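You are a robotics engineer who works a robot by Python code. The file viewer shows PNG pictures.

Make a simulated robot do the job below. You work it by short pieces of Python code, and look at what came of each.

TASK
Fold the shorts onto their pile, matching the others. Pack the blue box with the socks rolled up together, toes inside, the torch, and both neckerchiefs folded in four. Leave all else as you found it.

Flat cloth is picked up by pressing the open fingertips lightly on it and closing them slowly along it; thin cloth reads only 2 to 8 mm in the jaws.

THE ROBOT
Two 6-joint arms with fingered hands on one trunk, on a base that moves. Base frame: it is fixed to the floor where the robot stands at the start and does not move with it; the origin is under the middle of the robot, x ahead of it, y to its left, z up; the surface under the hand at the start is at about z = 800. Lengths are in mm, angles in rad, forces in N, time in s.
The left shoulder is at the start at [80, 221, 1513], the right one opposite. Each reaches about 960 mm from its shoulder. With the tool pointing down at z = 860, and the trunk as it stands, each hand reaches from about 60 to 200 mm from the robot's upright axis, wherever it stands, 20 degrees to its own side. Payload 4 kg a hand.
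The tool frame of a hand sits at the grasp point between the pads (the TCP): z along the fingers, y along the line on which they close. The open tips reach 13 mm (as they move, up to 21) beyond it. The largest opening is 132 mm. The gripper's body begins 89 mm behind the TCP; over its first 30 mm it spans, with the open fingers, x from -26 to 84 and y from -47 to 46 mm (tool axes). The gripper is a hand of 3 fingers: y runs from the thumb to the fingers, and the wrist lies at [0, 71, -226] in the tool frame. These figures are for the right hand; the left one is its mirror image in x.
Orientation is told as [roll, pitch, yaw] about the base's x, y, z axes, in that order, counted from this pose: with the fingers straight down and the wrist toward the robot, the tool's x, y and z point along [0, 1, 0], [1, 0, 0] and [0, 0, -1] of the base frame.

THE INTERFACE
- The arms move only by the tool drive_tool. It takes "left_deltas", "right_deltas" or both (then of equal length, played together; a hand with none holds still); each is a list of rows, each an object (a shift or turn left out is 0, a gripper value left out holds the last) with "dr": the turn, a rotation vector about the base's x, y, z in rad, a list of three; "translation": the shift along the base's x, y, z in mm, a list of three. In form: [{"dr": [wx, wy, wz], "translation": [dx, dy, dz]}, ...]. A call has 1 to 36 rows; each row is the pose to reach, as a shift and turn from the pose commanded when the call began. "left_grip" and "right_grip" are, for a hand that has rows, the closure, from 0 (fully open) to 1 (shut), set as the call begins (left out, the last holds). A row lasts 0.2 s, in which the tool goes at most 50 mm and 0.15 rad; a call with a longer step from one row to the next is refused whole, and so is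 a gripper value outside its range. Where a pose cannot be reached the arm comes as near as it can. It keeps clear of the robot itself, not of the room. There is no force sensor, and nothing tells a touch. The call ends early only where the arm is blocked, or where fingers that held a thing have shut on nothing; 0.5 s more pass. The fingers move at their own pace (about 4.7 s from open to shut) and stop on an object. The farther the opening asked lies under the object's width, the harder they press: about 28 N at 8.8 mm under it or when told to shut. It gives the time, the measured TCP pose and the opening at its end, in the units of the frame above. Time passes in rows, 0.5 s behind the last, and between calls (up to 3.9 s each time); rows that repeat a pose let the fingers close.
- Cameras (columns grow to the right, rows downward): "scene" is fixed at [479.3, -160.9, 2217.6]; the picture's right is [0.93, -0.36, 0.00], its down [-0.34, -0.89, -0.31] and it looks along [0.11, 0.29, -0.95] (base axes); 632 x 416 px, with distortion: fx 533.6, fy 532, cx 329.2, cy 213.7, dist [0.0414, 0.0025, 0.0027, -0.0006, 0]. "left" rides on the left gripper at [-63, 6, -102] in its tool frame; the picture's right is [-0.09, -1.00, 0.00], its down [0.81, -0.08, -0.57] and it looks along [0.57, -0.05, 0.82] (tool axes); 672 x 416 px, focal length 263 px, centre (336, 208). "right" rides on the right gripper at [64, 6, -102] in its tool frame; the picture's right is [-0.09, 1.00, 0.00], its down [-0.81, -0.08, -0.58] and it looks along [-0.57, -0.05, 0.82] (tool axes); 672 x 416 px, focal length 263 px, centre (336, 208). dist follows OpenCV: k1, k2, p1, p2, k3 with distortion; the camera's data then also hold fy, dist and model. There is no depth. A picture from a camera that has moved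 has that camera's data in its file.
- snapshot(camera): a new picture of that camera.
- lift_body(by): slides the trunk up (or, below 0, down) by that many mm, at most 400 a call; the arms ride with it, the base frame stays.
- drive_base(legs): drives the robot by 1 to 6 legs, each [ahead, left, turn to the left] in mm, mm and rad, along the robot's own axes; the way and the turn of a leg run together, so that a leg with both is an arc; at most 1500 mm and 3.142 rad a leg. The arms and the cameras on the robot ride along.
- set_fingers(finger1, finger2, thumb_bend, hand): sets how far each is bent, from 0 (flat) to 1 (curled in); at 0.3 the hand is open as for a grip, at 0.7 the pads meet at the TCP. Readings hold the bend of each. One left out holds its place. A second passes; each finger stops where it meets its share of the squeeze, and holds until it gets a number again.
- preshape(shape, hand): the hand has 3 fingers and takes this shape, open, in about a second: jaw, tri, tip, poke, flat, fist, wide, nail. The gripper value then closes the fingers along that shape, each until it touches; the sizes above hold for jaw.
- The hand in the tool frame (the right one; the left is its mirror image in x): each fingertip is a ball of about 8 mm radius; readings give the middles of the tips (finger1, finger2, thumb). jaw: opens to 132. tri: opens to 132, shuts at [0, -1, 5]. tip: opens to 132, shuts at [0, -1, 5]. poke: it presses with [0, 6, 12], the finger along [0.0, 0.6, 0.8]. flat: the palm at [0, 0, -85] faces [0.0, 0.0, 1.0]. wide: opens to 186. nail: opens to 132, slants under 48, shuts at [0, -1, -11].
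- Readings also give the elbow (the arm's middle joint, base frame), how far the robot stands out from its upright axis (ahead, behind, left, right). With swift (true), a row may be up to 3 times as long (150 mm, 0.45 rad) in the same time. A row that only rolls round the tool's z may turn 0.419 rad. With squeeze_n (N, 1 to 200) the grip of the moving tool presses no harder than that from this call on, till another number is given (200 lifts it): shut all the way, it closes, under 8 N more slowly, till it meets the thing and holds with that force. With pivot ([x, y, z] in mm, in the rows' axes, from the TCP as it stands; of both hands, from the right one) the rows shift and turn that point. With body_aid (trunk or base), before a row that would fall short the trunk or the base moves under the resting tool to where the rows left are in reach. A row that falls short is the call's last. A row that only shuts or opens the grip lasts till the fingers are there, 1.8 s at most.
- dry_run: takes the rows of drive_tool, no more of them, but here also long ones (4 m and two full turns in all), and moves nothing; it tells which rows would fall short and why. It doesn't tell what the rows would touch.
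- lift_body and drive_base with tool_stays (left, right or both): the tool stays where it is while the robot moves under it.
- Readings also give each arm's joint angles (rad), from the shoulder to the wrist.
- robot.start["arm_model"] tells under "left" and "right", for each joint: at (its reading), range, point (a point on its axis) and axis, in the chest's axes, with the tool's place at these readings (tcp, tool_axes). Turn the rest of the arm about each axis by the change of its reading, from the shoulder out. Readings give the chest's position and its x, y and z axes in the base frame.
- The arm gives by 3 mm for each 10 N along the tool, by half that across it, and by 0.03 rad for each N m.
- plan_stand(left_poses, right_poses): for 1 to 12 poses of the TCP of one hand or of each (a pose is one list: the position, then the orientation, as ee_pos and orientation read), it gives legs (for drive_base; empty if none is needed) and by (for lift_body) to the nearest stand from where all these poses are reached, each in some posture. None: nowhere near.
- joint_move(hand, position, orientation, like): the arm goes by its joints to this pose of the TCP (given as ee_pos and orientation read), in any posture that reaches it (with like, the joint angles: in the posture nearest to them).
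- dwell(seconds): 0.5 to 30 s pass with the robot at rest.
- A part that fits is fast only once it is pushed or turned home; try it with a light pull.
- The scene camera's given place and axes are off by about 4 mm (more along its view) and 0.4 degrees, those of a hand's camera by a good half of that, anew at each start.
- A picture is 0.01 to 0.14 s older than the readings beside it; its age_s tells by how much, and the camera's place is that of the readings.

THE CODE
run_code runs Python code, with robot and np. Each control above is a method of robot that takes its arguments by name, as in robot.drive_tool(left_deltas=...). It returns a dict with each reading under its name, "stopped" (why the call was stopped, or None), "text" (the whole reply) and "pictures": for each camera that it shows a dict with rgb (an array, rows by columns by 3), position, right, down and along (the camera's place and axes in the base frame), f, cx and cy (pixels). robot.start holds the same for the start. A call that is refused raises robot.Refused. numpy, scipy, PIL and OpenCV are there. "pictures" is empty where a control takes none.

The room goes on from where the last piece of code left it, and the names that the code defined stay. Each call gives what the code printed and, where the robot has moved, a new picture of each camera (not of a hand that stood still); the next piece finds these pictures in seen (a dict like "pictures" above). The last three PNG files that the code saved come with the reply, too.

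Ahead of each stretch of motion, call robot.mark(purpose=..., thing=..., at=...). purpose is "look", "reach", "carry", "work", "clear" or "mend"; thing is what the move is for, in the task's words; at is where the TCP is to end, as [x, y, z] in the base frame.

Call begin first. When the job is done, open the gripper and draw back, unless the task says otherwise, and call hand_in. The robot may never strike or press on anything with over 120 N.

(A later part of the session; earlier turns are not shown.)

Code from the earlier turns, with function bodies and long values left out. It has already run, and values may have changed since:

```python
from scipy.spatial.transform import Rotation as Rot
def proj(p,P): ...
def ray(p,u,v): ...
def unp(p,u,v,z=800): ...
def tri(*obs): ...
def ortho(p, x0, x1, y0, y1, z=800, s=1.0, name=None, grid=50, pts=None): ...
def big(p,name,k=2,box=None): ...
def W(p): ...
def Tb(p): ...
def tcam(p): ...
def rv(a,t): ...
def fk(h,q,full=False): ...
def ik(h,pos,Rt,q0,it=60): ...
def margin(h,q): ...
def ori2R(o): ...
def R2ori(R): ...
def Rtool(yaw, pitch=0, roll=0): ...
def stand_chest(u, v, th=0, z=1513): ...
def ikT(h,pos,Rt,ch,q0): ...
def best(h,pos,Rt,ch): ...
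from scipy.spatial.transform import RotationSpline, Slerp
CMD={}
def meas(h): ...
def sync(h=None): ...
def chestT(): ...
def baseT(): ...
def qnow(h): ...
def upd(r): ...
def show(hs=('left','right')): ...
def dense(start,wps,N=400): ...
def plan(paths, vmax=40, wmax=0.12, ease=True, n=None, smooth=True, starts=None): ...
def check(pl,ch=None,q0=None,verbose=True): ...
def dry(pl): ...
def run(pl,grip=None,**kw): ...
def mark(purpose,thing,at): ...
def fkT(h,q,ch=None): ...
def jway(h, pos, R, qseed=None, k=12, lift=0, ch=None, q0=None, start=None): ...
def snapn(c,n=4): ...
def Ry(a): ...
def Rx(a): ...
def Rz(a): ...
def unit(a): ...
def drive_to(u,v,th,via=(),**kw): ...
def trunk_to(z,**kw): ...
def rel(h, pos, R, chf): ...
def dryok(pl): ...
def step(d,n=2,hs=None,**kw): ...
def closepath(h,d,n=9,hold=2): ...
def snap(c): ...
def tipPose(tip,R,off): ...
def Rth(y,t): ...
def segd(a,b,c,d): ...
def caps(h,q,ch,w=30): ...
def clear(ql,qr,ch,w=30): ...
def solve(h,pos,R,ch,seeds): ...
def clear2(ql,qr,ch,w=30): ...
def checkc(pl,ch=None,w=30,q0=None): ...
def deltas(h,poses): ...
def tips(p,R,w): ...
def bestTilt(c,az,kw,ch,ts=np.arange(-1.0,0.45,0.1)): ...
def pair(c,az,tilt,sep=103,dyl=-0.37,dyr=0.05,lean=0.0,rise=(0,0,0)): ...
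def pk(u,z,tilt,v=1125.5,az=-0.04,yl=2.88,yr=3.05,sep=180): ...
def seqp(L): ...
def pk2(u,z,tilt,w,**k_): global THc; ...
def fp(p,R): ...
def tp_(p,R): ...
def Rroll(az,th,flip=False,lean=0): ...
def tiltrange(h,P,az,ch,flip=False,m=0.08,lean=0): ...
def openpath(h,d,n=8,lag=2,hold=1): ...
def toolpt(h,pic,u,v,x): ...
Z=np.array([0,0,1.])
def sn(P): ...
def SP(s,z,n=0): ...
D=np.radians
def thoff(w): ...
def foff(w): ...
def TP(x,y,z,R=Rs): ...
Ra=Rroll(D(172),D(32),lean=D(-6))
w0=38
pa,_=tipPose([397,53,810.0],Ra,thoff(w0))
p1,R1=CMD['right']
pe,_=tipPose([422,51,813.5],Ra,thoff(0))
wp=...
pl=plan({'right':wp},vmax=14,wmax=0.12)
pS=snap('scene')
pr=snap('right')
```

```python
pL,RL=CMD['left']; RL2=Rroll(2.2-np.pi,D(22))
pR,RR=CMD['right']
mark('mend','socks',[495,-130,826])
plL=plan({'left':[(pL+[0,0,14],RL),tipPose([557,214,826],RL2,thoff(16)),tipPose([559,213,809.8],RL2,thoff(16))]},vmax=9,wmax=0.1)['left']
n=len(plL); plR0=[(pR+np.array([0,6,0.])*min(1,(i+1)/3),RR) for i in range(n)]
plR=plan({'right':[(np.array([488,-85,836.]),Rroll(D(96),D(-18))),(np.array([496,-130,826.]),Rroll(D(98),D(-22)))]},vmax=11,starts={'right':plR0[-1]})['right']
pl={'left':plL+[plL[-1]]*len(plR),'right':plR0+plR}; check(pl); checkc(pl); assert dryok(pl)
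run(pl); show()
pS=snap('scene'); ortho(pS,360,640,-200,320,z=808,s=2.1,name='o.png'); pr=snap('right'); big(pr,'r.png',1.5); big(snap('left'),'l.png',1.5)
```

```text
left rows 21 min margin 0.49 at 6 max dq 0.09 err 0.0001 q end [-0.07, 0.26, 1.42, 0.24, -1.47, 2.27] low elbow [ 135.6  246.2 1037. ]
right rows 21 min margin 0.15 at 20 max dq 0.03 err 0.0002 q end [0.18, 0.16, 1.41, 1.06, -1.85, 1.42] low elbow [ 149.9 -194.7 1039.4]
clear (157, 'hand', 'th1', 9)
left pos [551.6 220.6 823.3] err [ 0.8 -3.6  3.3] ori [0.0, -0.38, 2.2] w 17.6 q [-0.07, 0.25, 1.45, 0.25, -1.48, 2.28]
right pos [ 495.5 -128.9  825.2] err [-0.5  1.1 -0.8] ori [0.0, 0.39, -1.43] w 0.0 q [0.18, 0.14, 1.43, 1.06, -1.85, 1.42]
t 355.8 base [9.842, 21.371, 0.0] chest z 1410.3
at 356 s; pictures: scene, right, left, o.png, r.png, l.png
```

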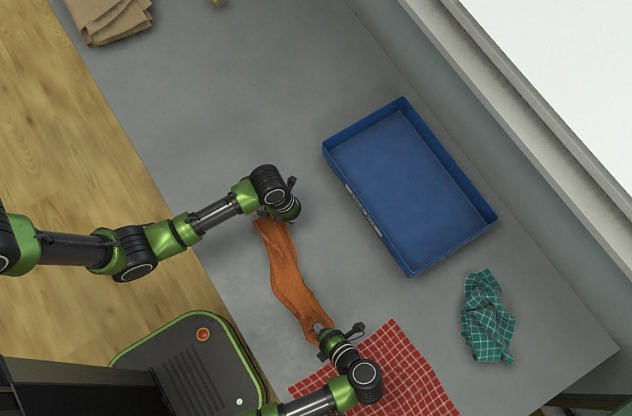

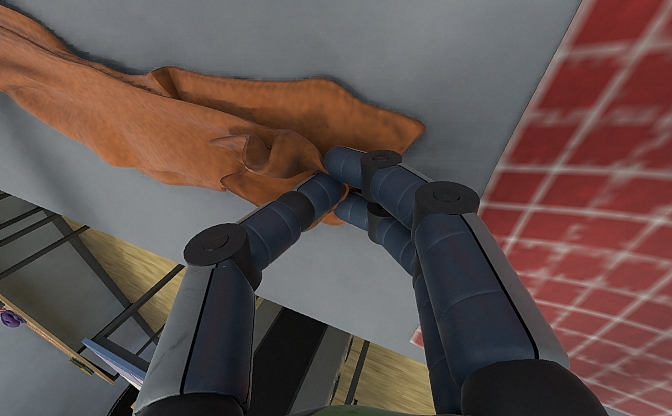

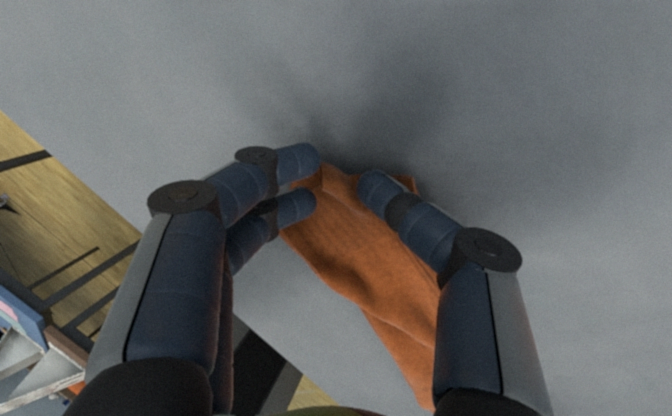

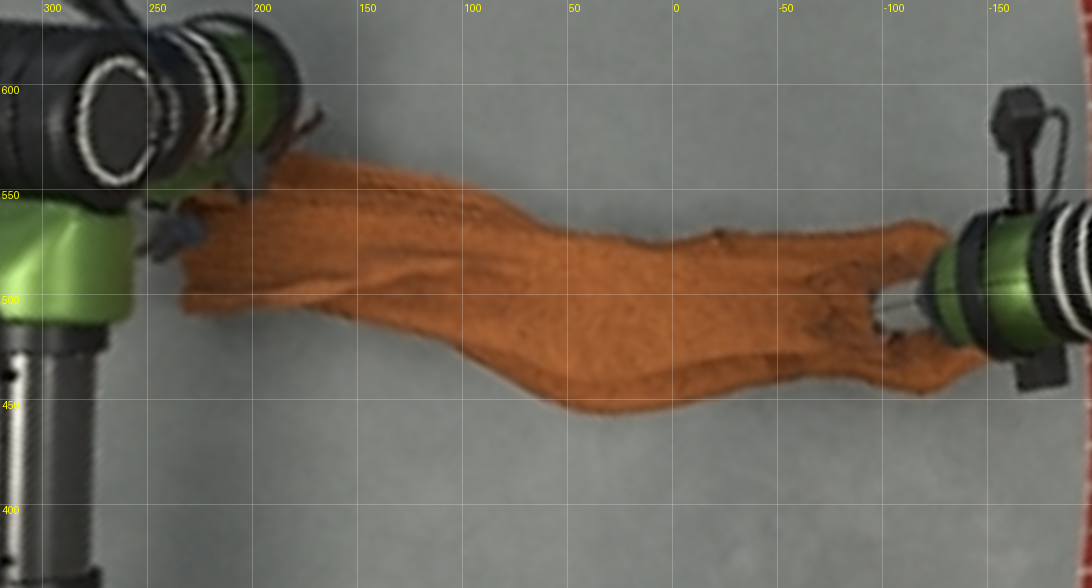

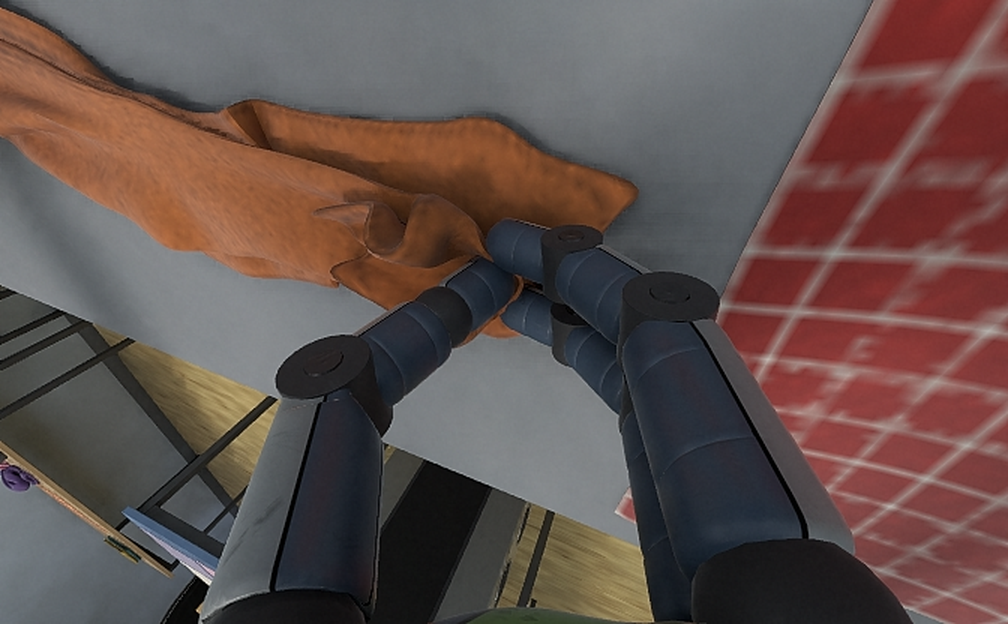

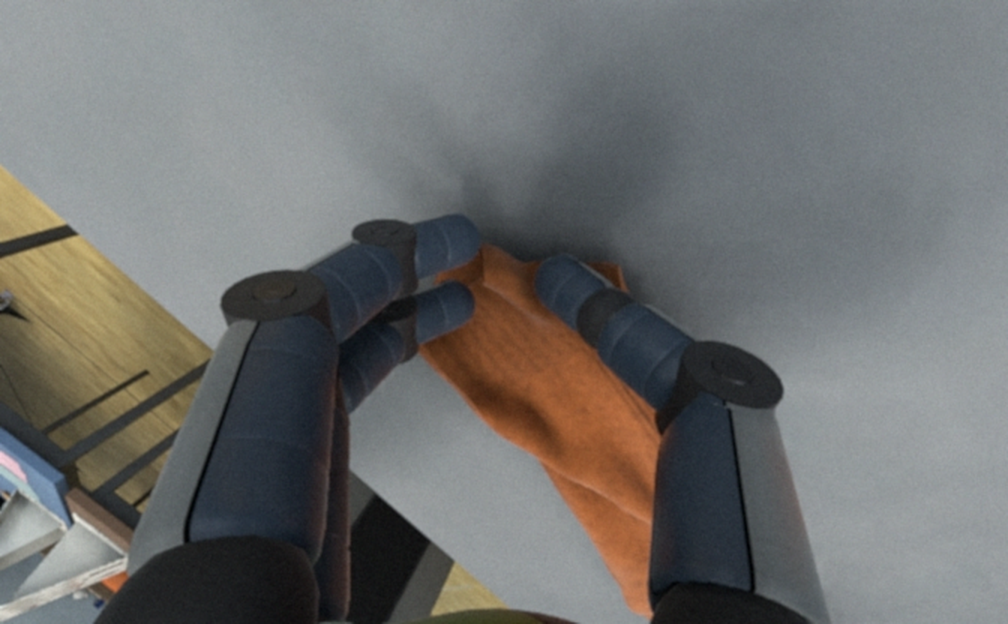

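```python
pL,RL=CMD['left']; pR,RR=CMD['right']
parkL=(np.array([480,470,930.]),Rroll(D(-25),D(-12)))
mark('clear','socks',parkL[0])
plL=plan({'left':[(pL+[0,-4,14],RL),(pL+[-10,40,60],Rroll(D(-48),D(10))),parkL]},vmax=35)['left']
pl={'left':plL}; check(pl); assert dryok(pl)
run(pl); show()
pS=snap('scene'); ortho(pS,360,640,-200,320,z=808,s=2.1,name='o.png'); pr=snap('right'); big(pr,'r.png',3,(130,40,480,260)); big(snap('left'),'l.png',1.5)
```

```text
left rows 11 min margin 0.45 at 3 max dq 0.12 err 0.0001 q end [0.77, 0.08, 1.88, 0.83, -1.54, 2.1] low elbow [ 141.2  275.1 1039.4]
left pos [480.4 470.1 930.1] err [0.4 0.1 0.1] ori [0.0, 0.22, 2.71] w 16.6 q [0.78, 0.08, 1.89, 0.84, -1.55, 2.1]
right pos [ 496.3 -130.3  825. ] err [ 0.3 -0.3 -1. ] ori [-0.0, 0.38, -1.44] w 0.0 q [0.18, 0.14, 1.43, 1.06, -1.86, 1.42]
t 358.5 base [9.842, 21.371, 0.0] chest z 1410.3
at 359 s; pictures: scene, left, o.png, r.png, l.png
```

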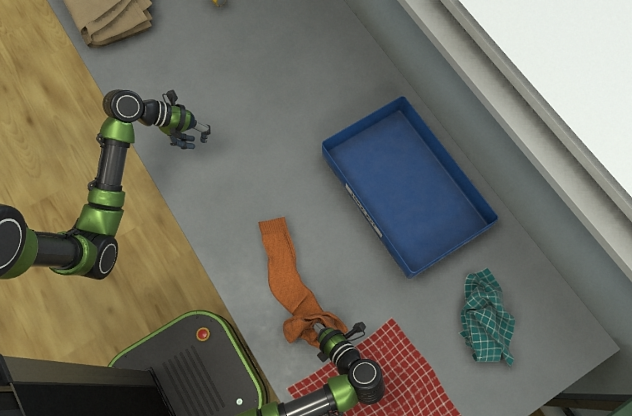

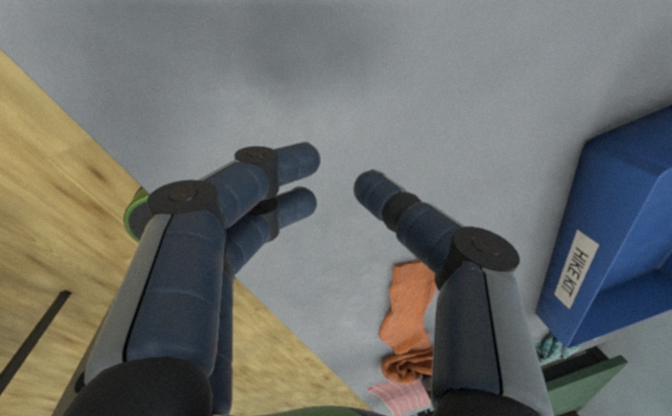

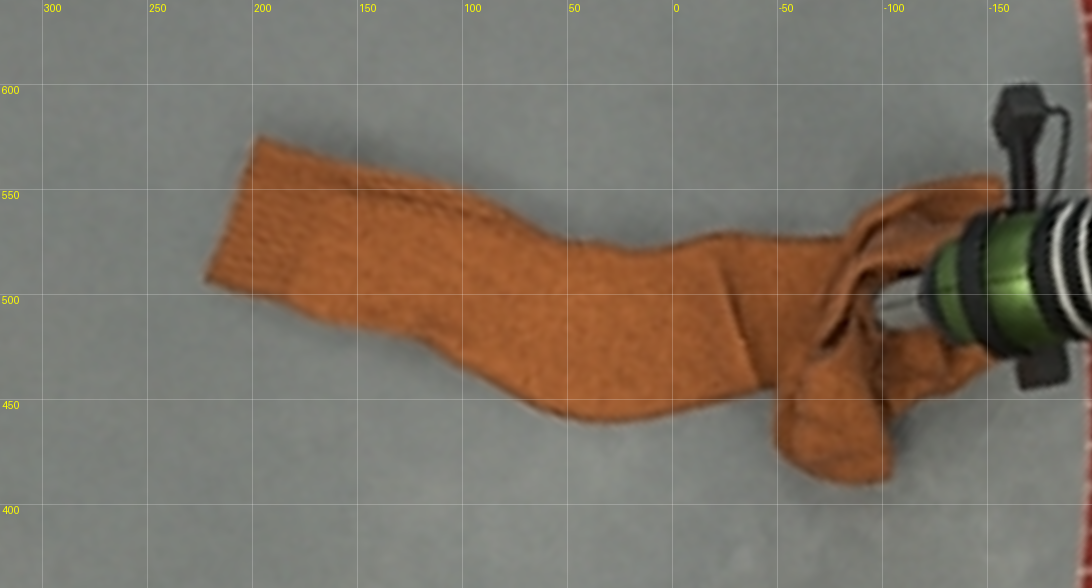

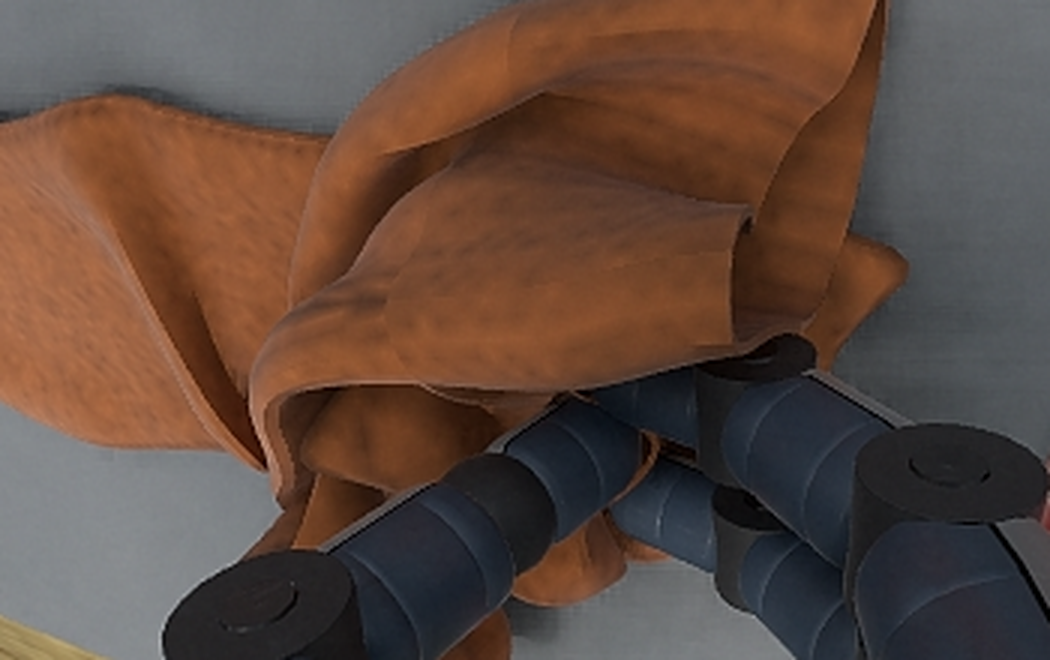

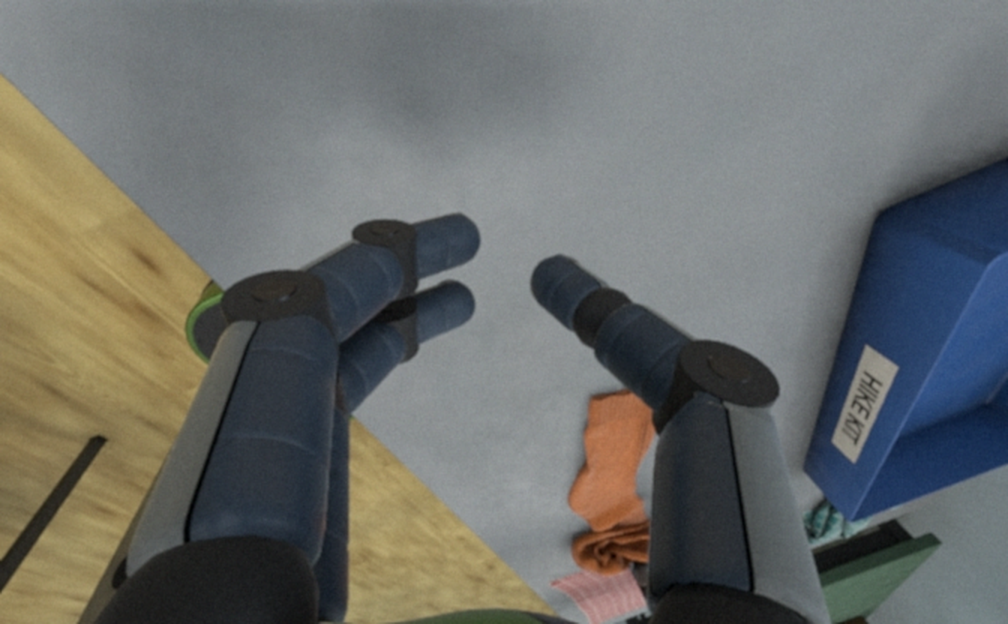

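```python
wp=[(np.array([497,-122,880.]),Rroll(D(96),D(-18))),(np.array([505,-85,1010.]),Rroll(D(90),D(-16))),(np.array([525,0,1140.]),Rroll(D(84),D(-22))),(np.array([540,140,1195.]),Rroll(D(82),D(-28))),(np.array([535,270,1190.]),Rroll(D(82),D(-28)))]
pl=plan({'right':wp},vmax=28); check(pl); checkc({'right':pl['right'],'left':[CMD['left']]*len(pl['right'])}); assert dryok(pl)
mark('mend','socks',wp[-1][0])
run(pl); show()
pS=snap('scene'); pl_=snap('left'); pr=snap('right'); big(pl_,'l.png',1.5); big(pS,'s.png',4,(170,110,430,370)); big(pr,'r.png',1.5)
```

```text
right rows 25 min margin 0.10 at 7 max dq 0.10 err 0.0000 q end [-0.62, 0.65, 1.72, 0.75, -1.4, 2.6] low elbow [ 171.5 -210.9 1044. ]
clear (194, 'hand', 'th2', 24)
left pos [480.3 470.3 929.6] err [ 0.3  0.3 -0.4] ori [0.0, 0.21, 2.71] w 16.6 q [0.78, 0.07, 1.9, 0.83, -1.55, 2.1]
right pos [ 535.3  269.5 1189.6] err [ 0.3 -0.5 -0.4] ori [-0.0, 0.49, -1.71] w 0.0 q [-0.62, 0.65, 1.74, 0.75, -1.41, 2.61]
t 364.7 base [9.842, 21.371, 0.0] chest z 1410.2
at 365 s; pictures: scene, right, l.png, s.png, r.png
```

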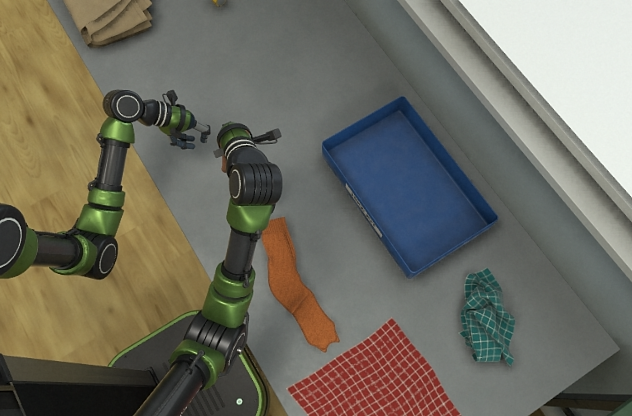

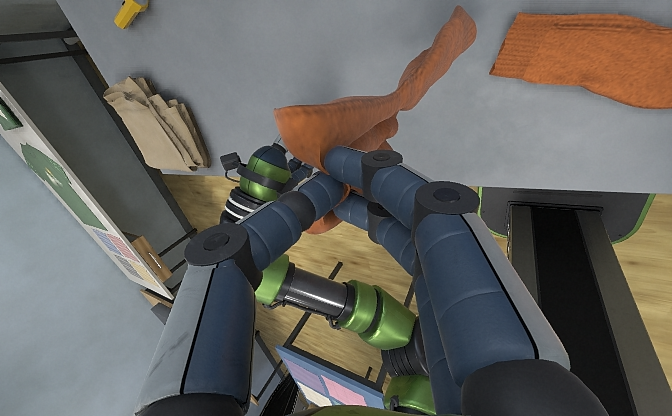

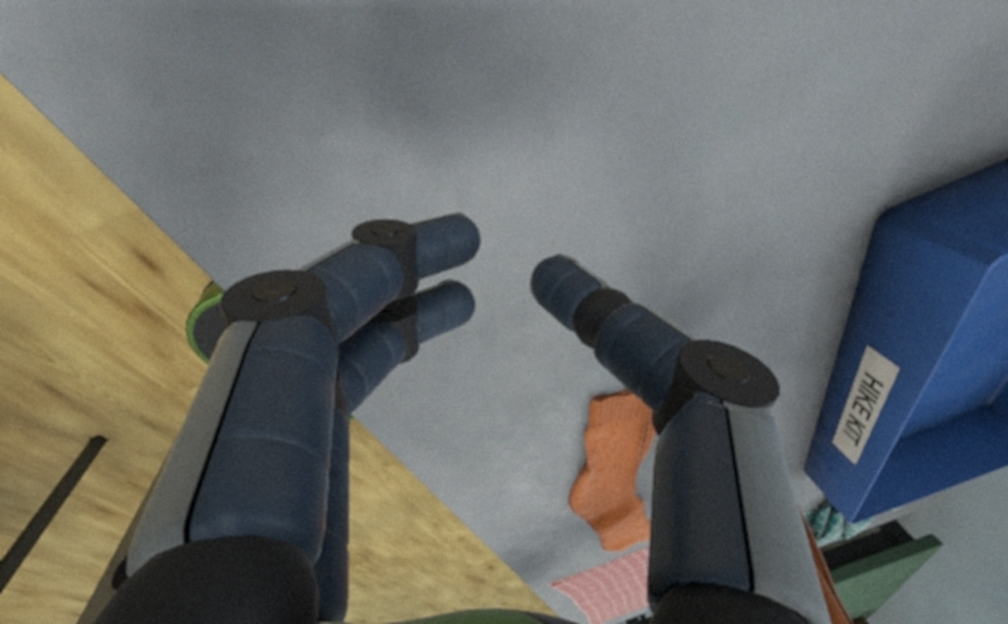

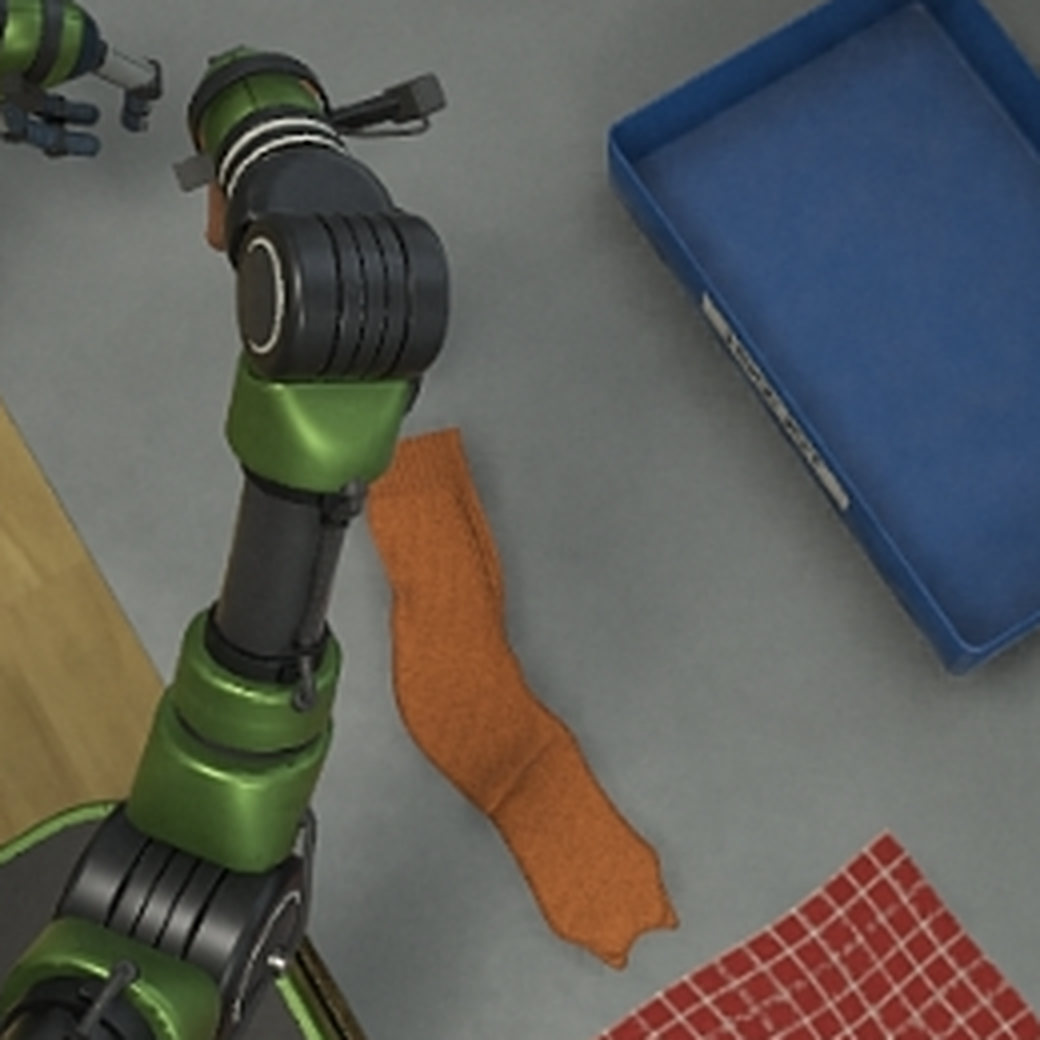

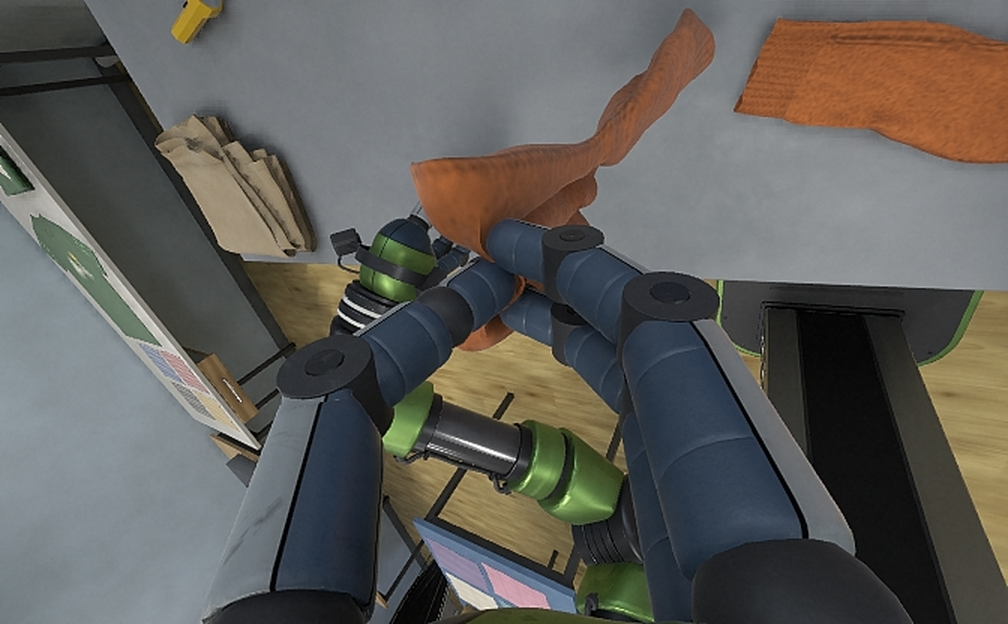

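```python
for z in(850,875,900,930): print(z,unp(pr,460,6,z).round(0),unp(pr,476,30,z).round(0),unp(pr,440,35,z).round(0),unp(pl_,536,345,z).round(0))
print(tri((pr,460,6),(pl_,536,345)))
big(pr,'r.png',5,(370,0,520,130))
```

```text
850 [601. 262. 850.] [572. 243. 850.] [575. 285. 850.] [ 738. -144.  850.]
875 [600. 259. 875.] [573. 241. 875.] [576. 280. 875.] [702. -49. 875.]
900 [600. 255. 900.] [574. 239. 900.] [577. 276. 900.] [666.  47. 900.]
930 [599. 252. 930.] [576. 236. 930.] [578. 270. 930.] [624. 162. 930.]
(array([595.1, 247.7, 952.4]), [4.178225256127628, 4.115926436302162])
at 365 s; pictures: r.png
```

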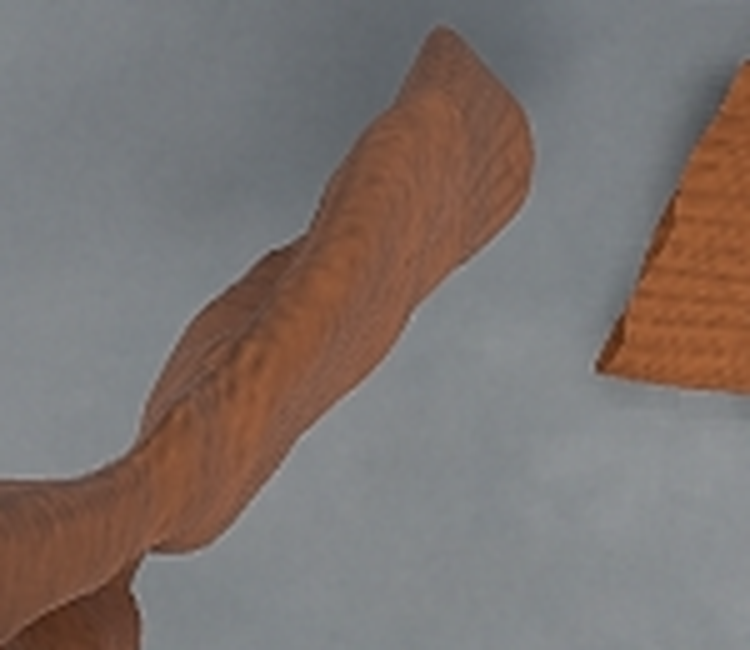

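```python
wp=[(np.array([512,318,1165.]),Rroll(D(78),D(-28))),(np.array([506,305,1140.]),Rroll(D(76),D(-27))),(np.array([505,195,1092.]),Rroll(D(76),D(-24))),(np.array([503,75,1000.]),Rroll(D(80),D(-20)))]
pl=plan({'right':wp},vmax=18,wmax=0.09); check(pl); checkc({'right':pl['right'],'left':[CMD['left']]*len(pl['right'])}); assert dryok(pl)
mark('mend','socks',wp[-1][0])
run(pl); show()
pS=snap('scene'); pl_=snap('left'); pr=snap('right'); big(pl_,'l.png',4,(350,220,520,416)); big(pS,'s.png',4,(170,130,430,370)); big(pr,'r.png',1.5)
```

```text
right rows 22 min margin 0.32 at 5 max dq 0.05 err 0.0000 q end [-0.33, 0.17, 1.94, 0.87, -1.47, 2.28] low elbow [ 180.3 -166.6 1047.3]
clear (132, 'hand', 'th2', 4)
left pos [480.3 470.2 929.7] err [ 0.3  0.2 -0.3] ori [0.0, 0.21, 2.71] w 16.6 q [0.78, 0.07, 1.9, 0.83, -1.55, 2.1]
right pos [503.4  74.5 999.5] err [ 0.4 -0.5 -0.5] ori [-0.0, 0.35, -1.75] w 0.0 q [-0.33, 0.16, 1.95, 0.87, -1.47, 2.28]
t 371.6 base [9.842, 21.371, 0.0] chest z 1410.3
at 372 s; pictures: scene, right, l.png, s.png, r.png
```

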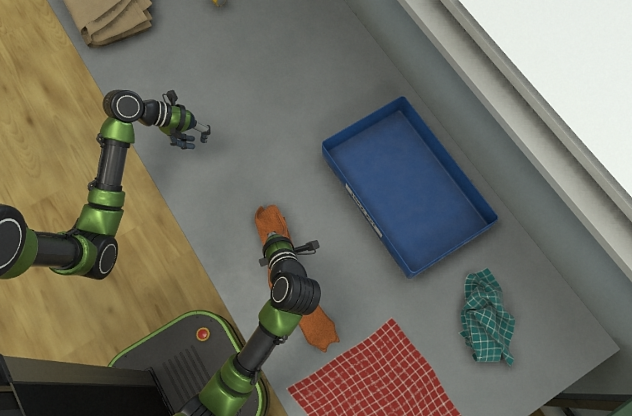

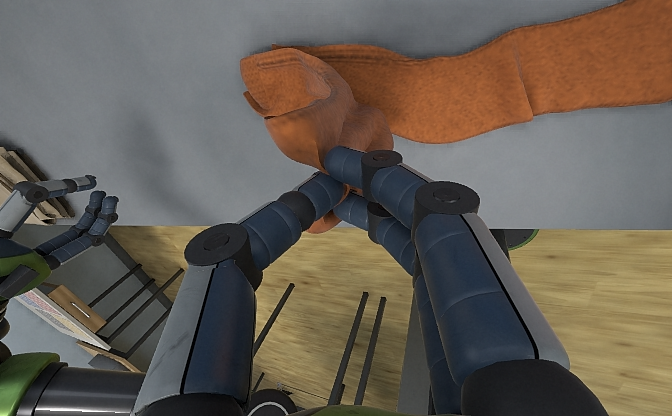

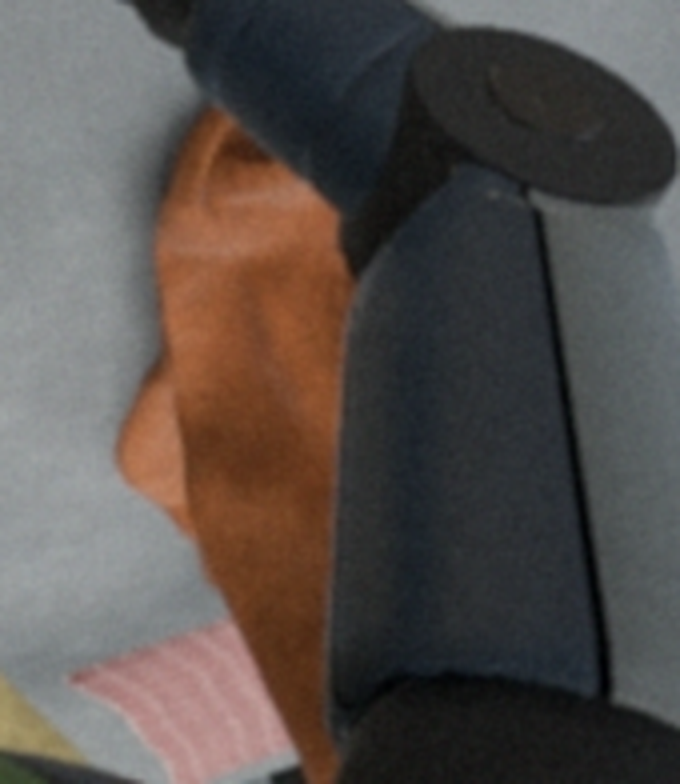

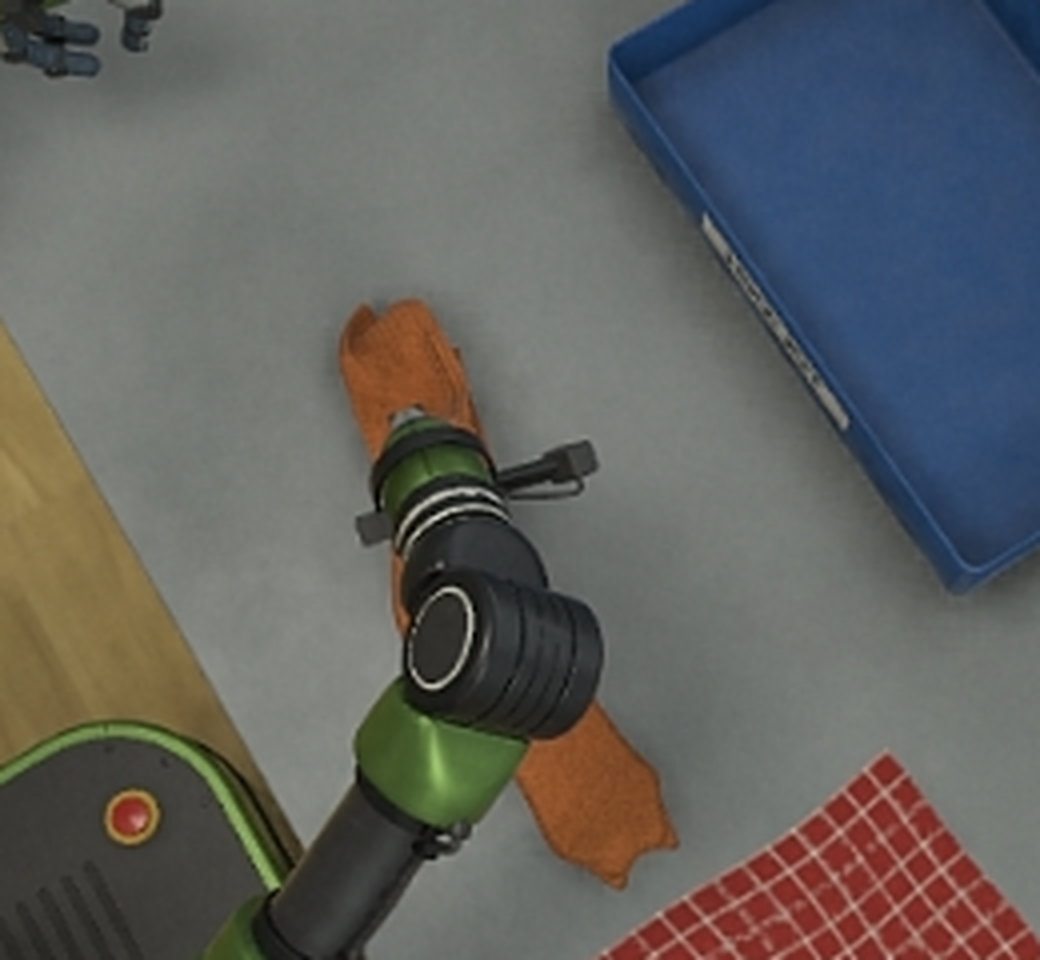

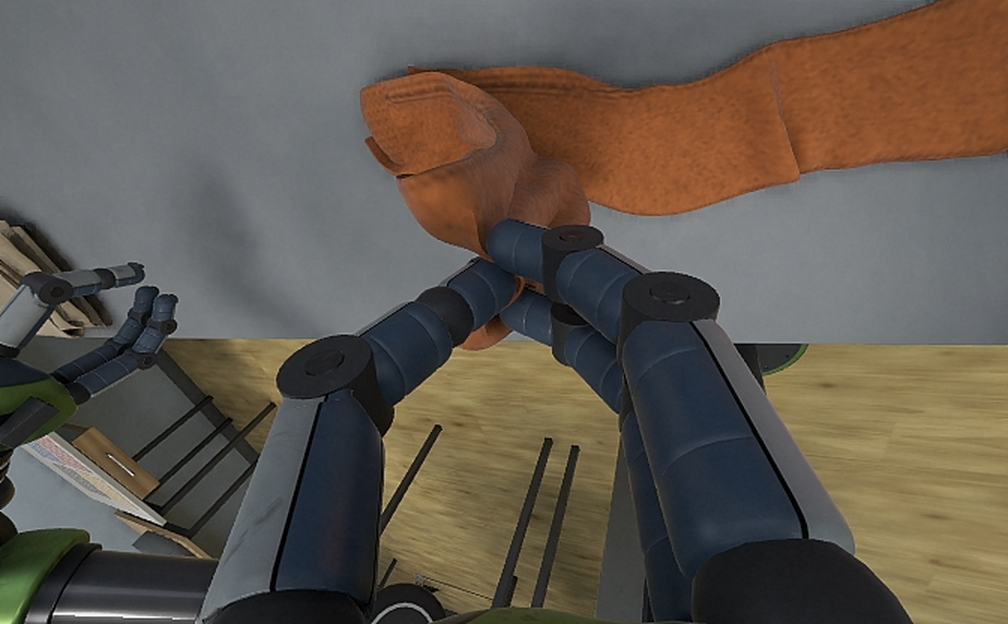

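```python
wp=[(np.array([500,-15,935.]),Rroll(D(88),D(-18))),(np.array([498,-85,872.]),Rroll(D(94),D(-20))),(np.array([497,-128,828.]),Rroll(D(96),D(-24)))]
pl=plan({'right':wp},vmax=17,wmax=0.09); check(pl); assert dryok(pl)
mark('mend','socks',wp[-1][0])
run(pl); show()
pS=snap('scene'); pl_=snap('left'); pr=snap('right'); ortho(pS,360,640,-200,320,z=808,s=2.1,name='o.png'); big(pr,'r.png',1.5); big(pl_,'l.png',4,(350,220,520,416))
```

```text
right rows 18 min margin 0.17 at 17 max dq 0.06 err 0.0000 q end [0.19, 0.15, 1.41, 1.1, -1.84, 1.43] low elbow [ 161.5 -196.2 1041.7]
left pos [480.2 469.7 929.9] err [ 0.2 -0.3 -0.1] ori [0.0, 0.21, 2.71] w 16.6 q [0.78, 0.07, 1.9, 0.83, -1.55, 2.1]
right pos [ 497.3 -128.6  827.4] err [ 0.3 -0.6 -0.6] ori [-0.0, 0.42, -1.47] w 0.0 q [0.2, 0.14, 1.43, 1.1, -1.84, 1.43]
t 376.1 base [9.842, 21.371, 0.0] chest z 1410.3
at 376 s; pictures: scene, right, o.png, r.png, l.png
```

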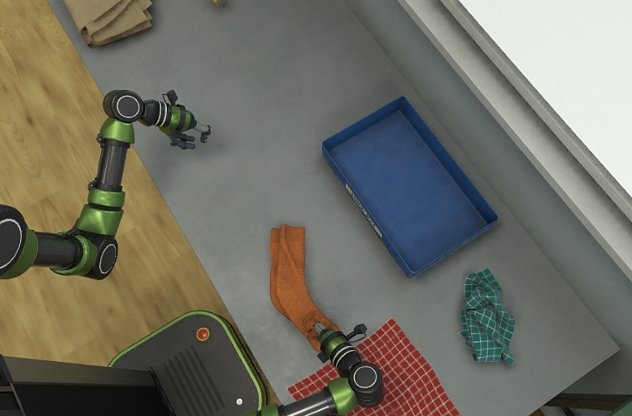

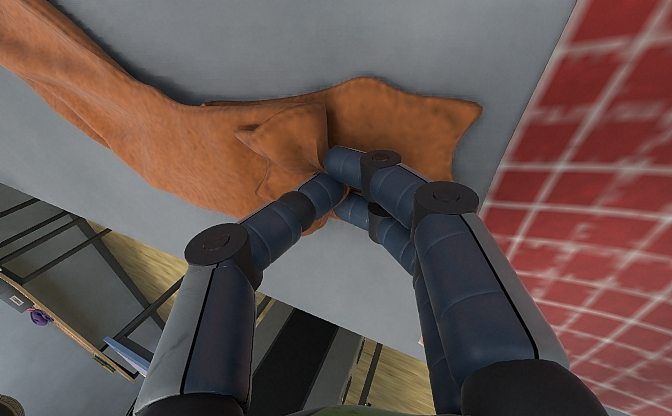

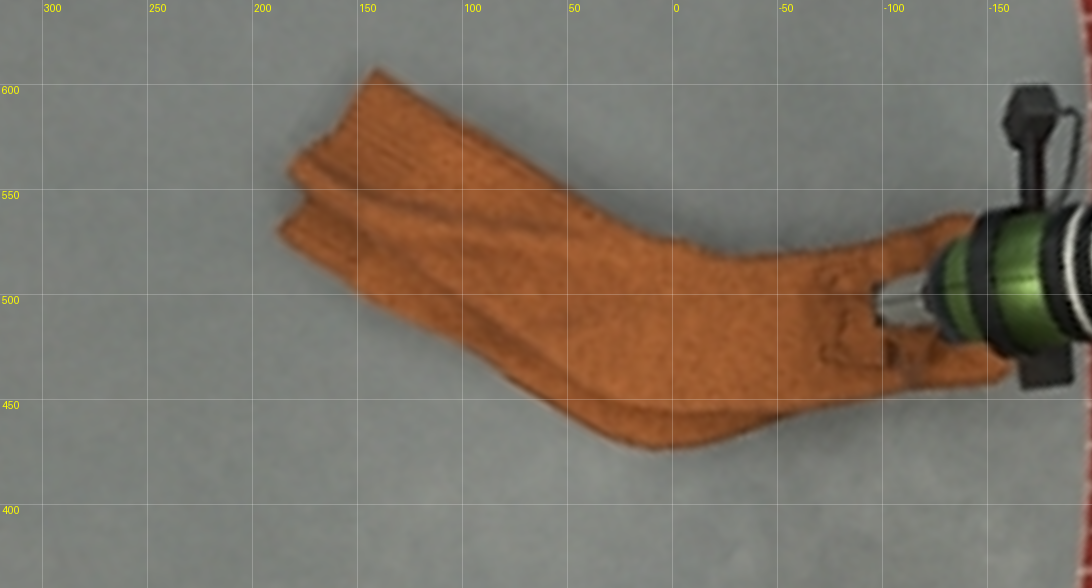

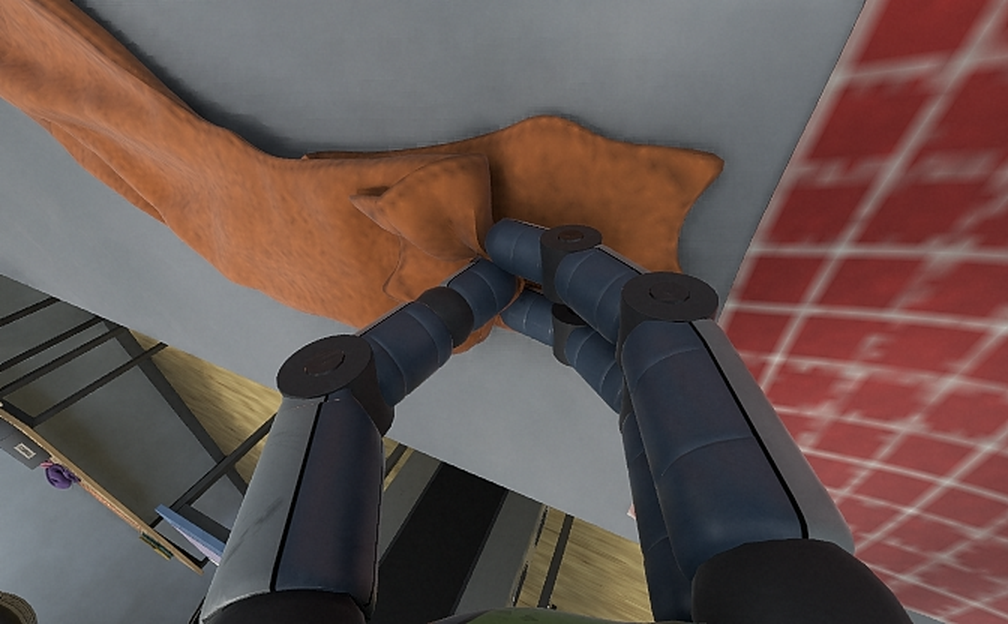

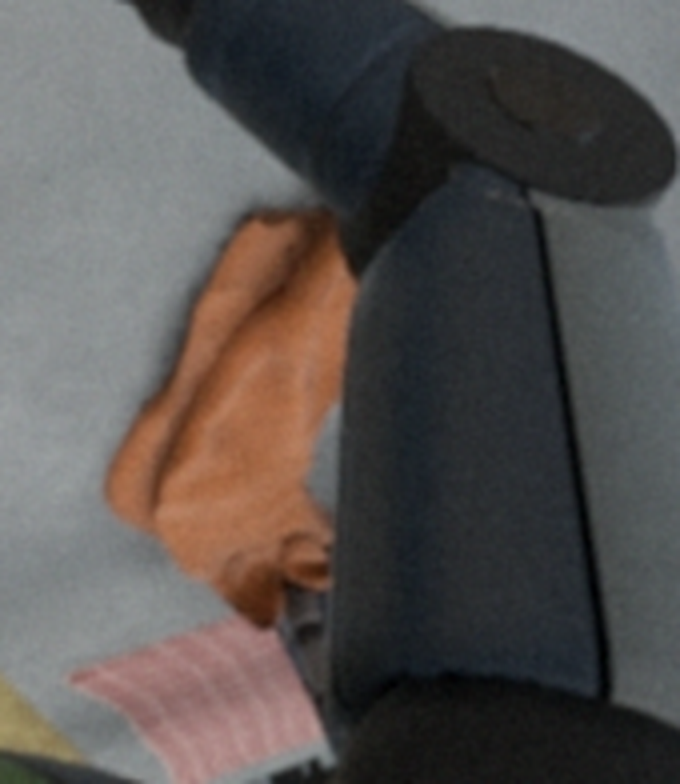

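```python
def blend(P0,P1,f):
    return P0[0]+(P1[0]-P0[0])*f, Slerp([0,1],Rot.from_matrix([P0[1],P1[1]]))(float(np.clip(f,0,1))).as_matrix()
Rg=Rroll(D(98),D(-5)); w0=50
Pt=tipPose([494,-101,830],Rg,thoff(w0)); P0=CMD['right']
mark('reach','socks',Pt[0])
rows=[blend(P0,Pt,np.clip((i-3)/9,0,1)) for i in range(14)]
check({'right':rows})
run({'right':rows},grip={'right':1-w0/132}); show()
pr=snap('right'); ortho(pr,420,580,-215,-20,z=805,s=5,name='o.png',grid=25,pts=tips(*meas('right'),w0)); big(pr,'r.png',1.5)
```

```text
right rows 14 min margin 0.17 at 0 max dq 0.04 err 0.0001 q end [0.05, 0.12, 1.58, 0.79, -1.8, 1.52] low elbow [ 167.7 -204.1 1043. ]
left pos [480.3 469.8 929.8] err [ 0.3 -0.2 -0.2] ori [0.0, 0.21, 2.71] w 16.6 q [0.78, 0.07, 1.9, 0.83, -1.55, 2.1]
right pos [ 498.8 -134.6  830.9] err [ 0.1  0.  -0.4] ori [-0.0, 0.09, -1.43] w 50.1 q [0.06, 0.11, 1.6, 0.79, -1.81, 1.53]
t 379.8 base [9.842, 21.371, 0.0] chest z 1410.3
at 380 s; pictures: scene, right, o.png, r.png
```

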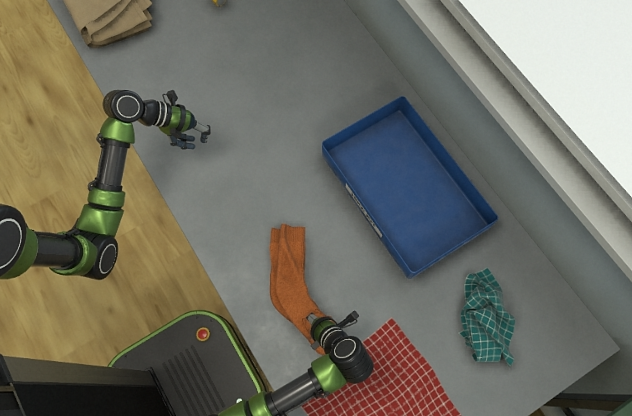

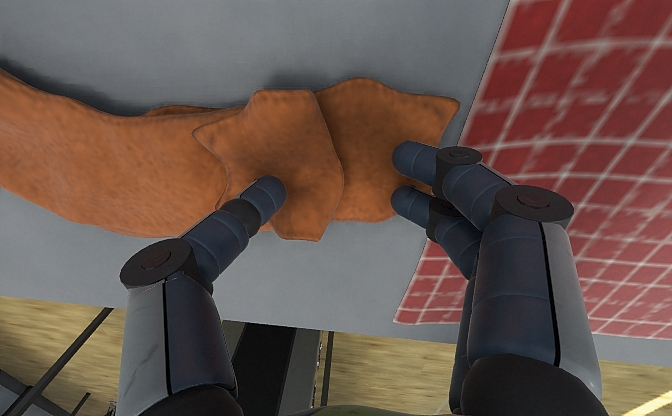

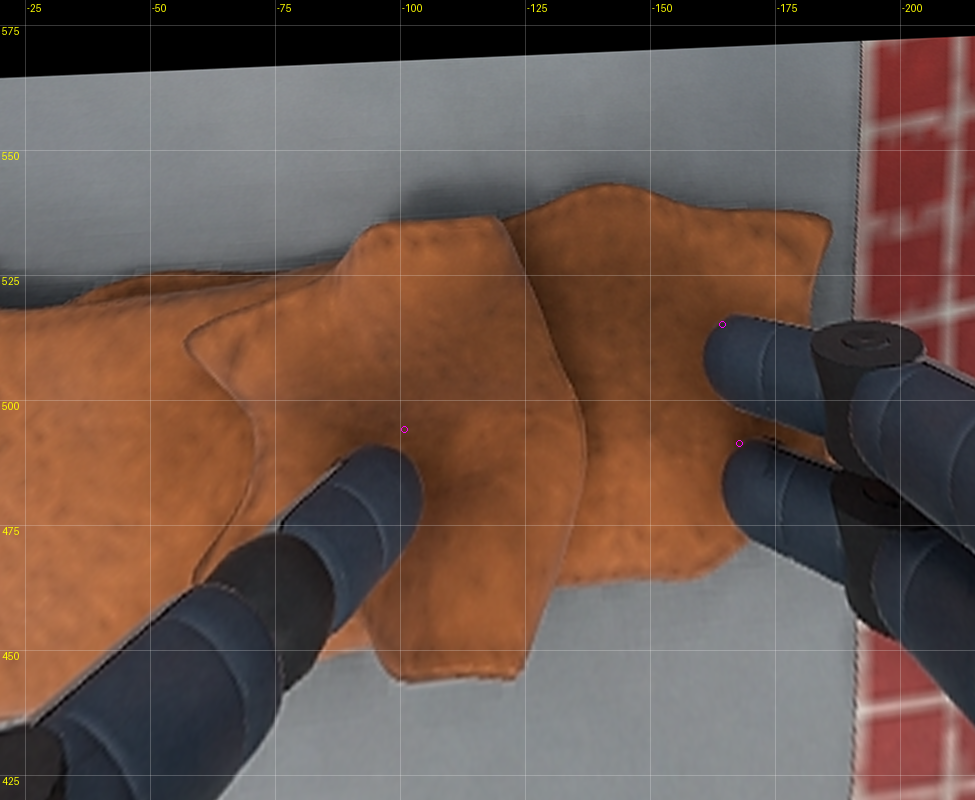

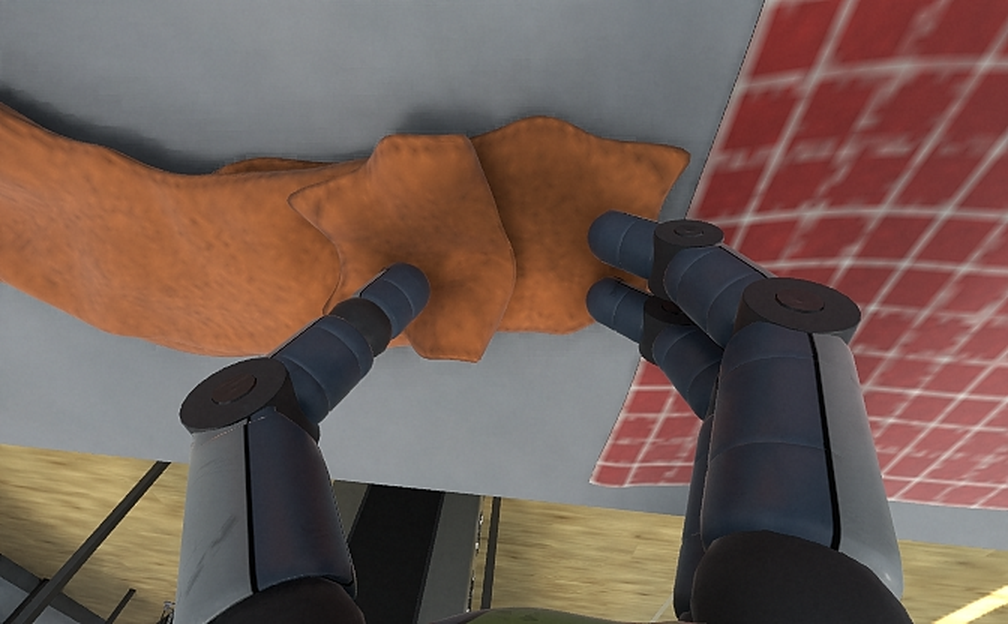

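```python
w0=57; Rg=Rroll(D(98),D(-4.3))
Pt=tipPose([493,-101,815.0],Rg,thoff(w0)); print(tips(*Pt,w0))
mark('reach','socks',Pt[0])
run(plan({'right':[(Pt[0]+Z*10,Rg),Pt]},n=5),grip={'right':1-w0/132}); show()
Pe=tipPose([493,-101,815.6],Rg,thoff(2))
run({'right':closepath('right',Pe[0]-Pt[0]-Z*1.0,n=10,hold=2)},grip={'right':1}); show()
pr=snap('right'); big(pr,'r.png',3,(150,40,500,290))
```

```text
[[ 515.  -171.5  808.5]
 [ 491.3 -174.9  808.5]
 [ 493.  -101.   815. ]]
left pos [479.9 469.9 930. ] err [-0.1 -0.1  0. ] ori [0.0, 0.21, 2.71] w 16.6 q [0.78, 0.07, 1.89, 0.83, -1.55, 2.1]
right pos [ 499.  -138.2  818.2] err [ 0.8 -0.1  1.7] ori [0.0, 0.07, -1.43] w 56.6 q [0.06, 0.11, 1.57, 0.77, -1.78, 1.5]
t 381.1 base [9.842, 21.371, 0.0] chest z 1410.4
left pos [480.3 469.6 929.9] err [ 0.3 -0.4 -0.1] ori [0.0, 0.21, 2.71] w 16.6 q [0.78, 0.07, 1.89, 0.83, -1.55, 2.1]
right pos [ 495.5 -111.2  819.1] err [ 1.1 -0.3  0.9] ori [-0.0, 0.07, -1.43] w 0.0 q [-0.01, 0.1, 1.58, 0.78, -1.74, 1.55]
t 384.0 base [9.822, 21.273, 0.0] chest z 1410.3
at 384 s; pictures: scene, right, r.png
```

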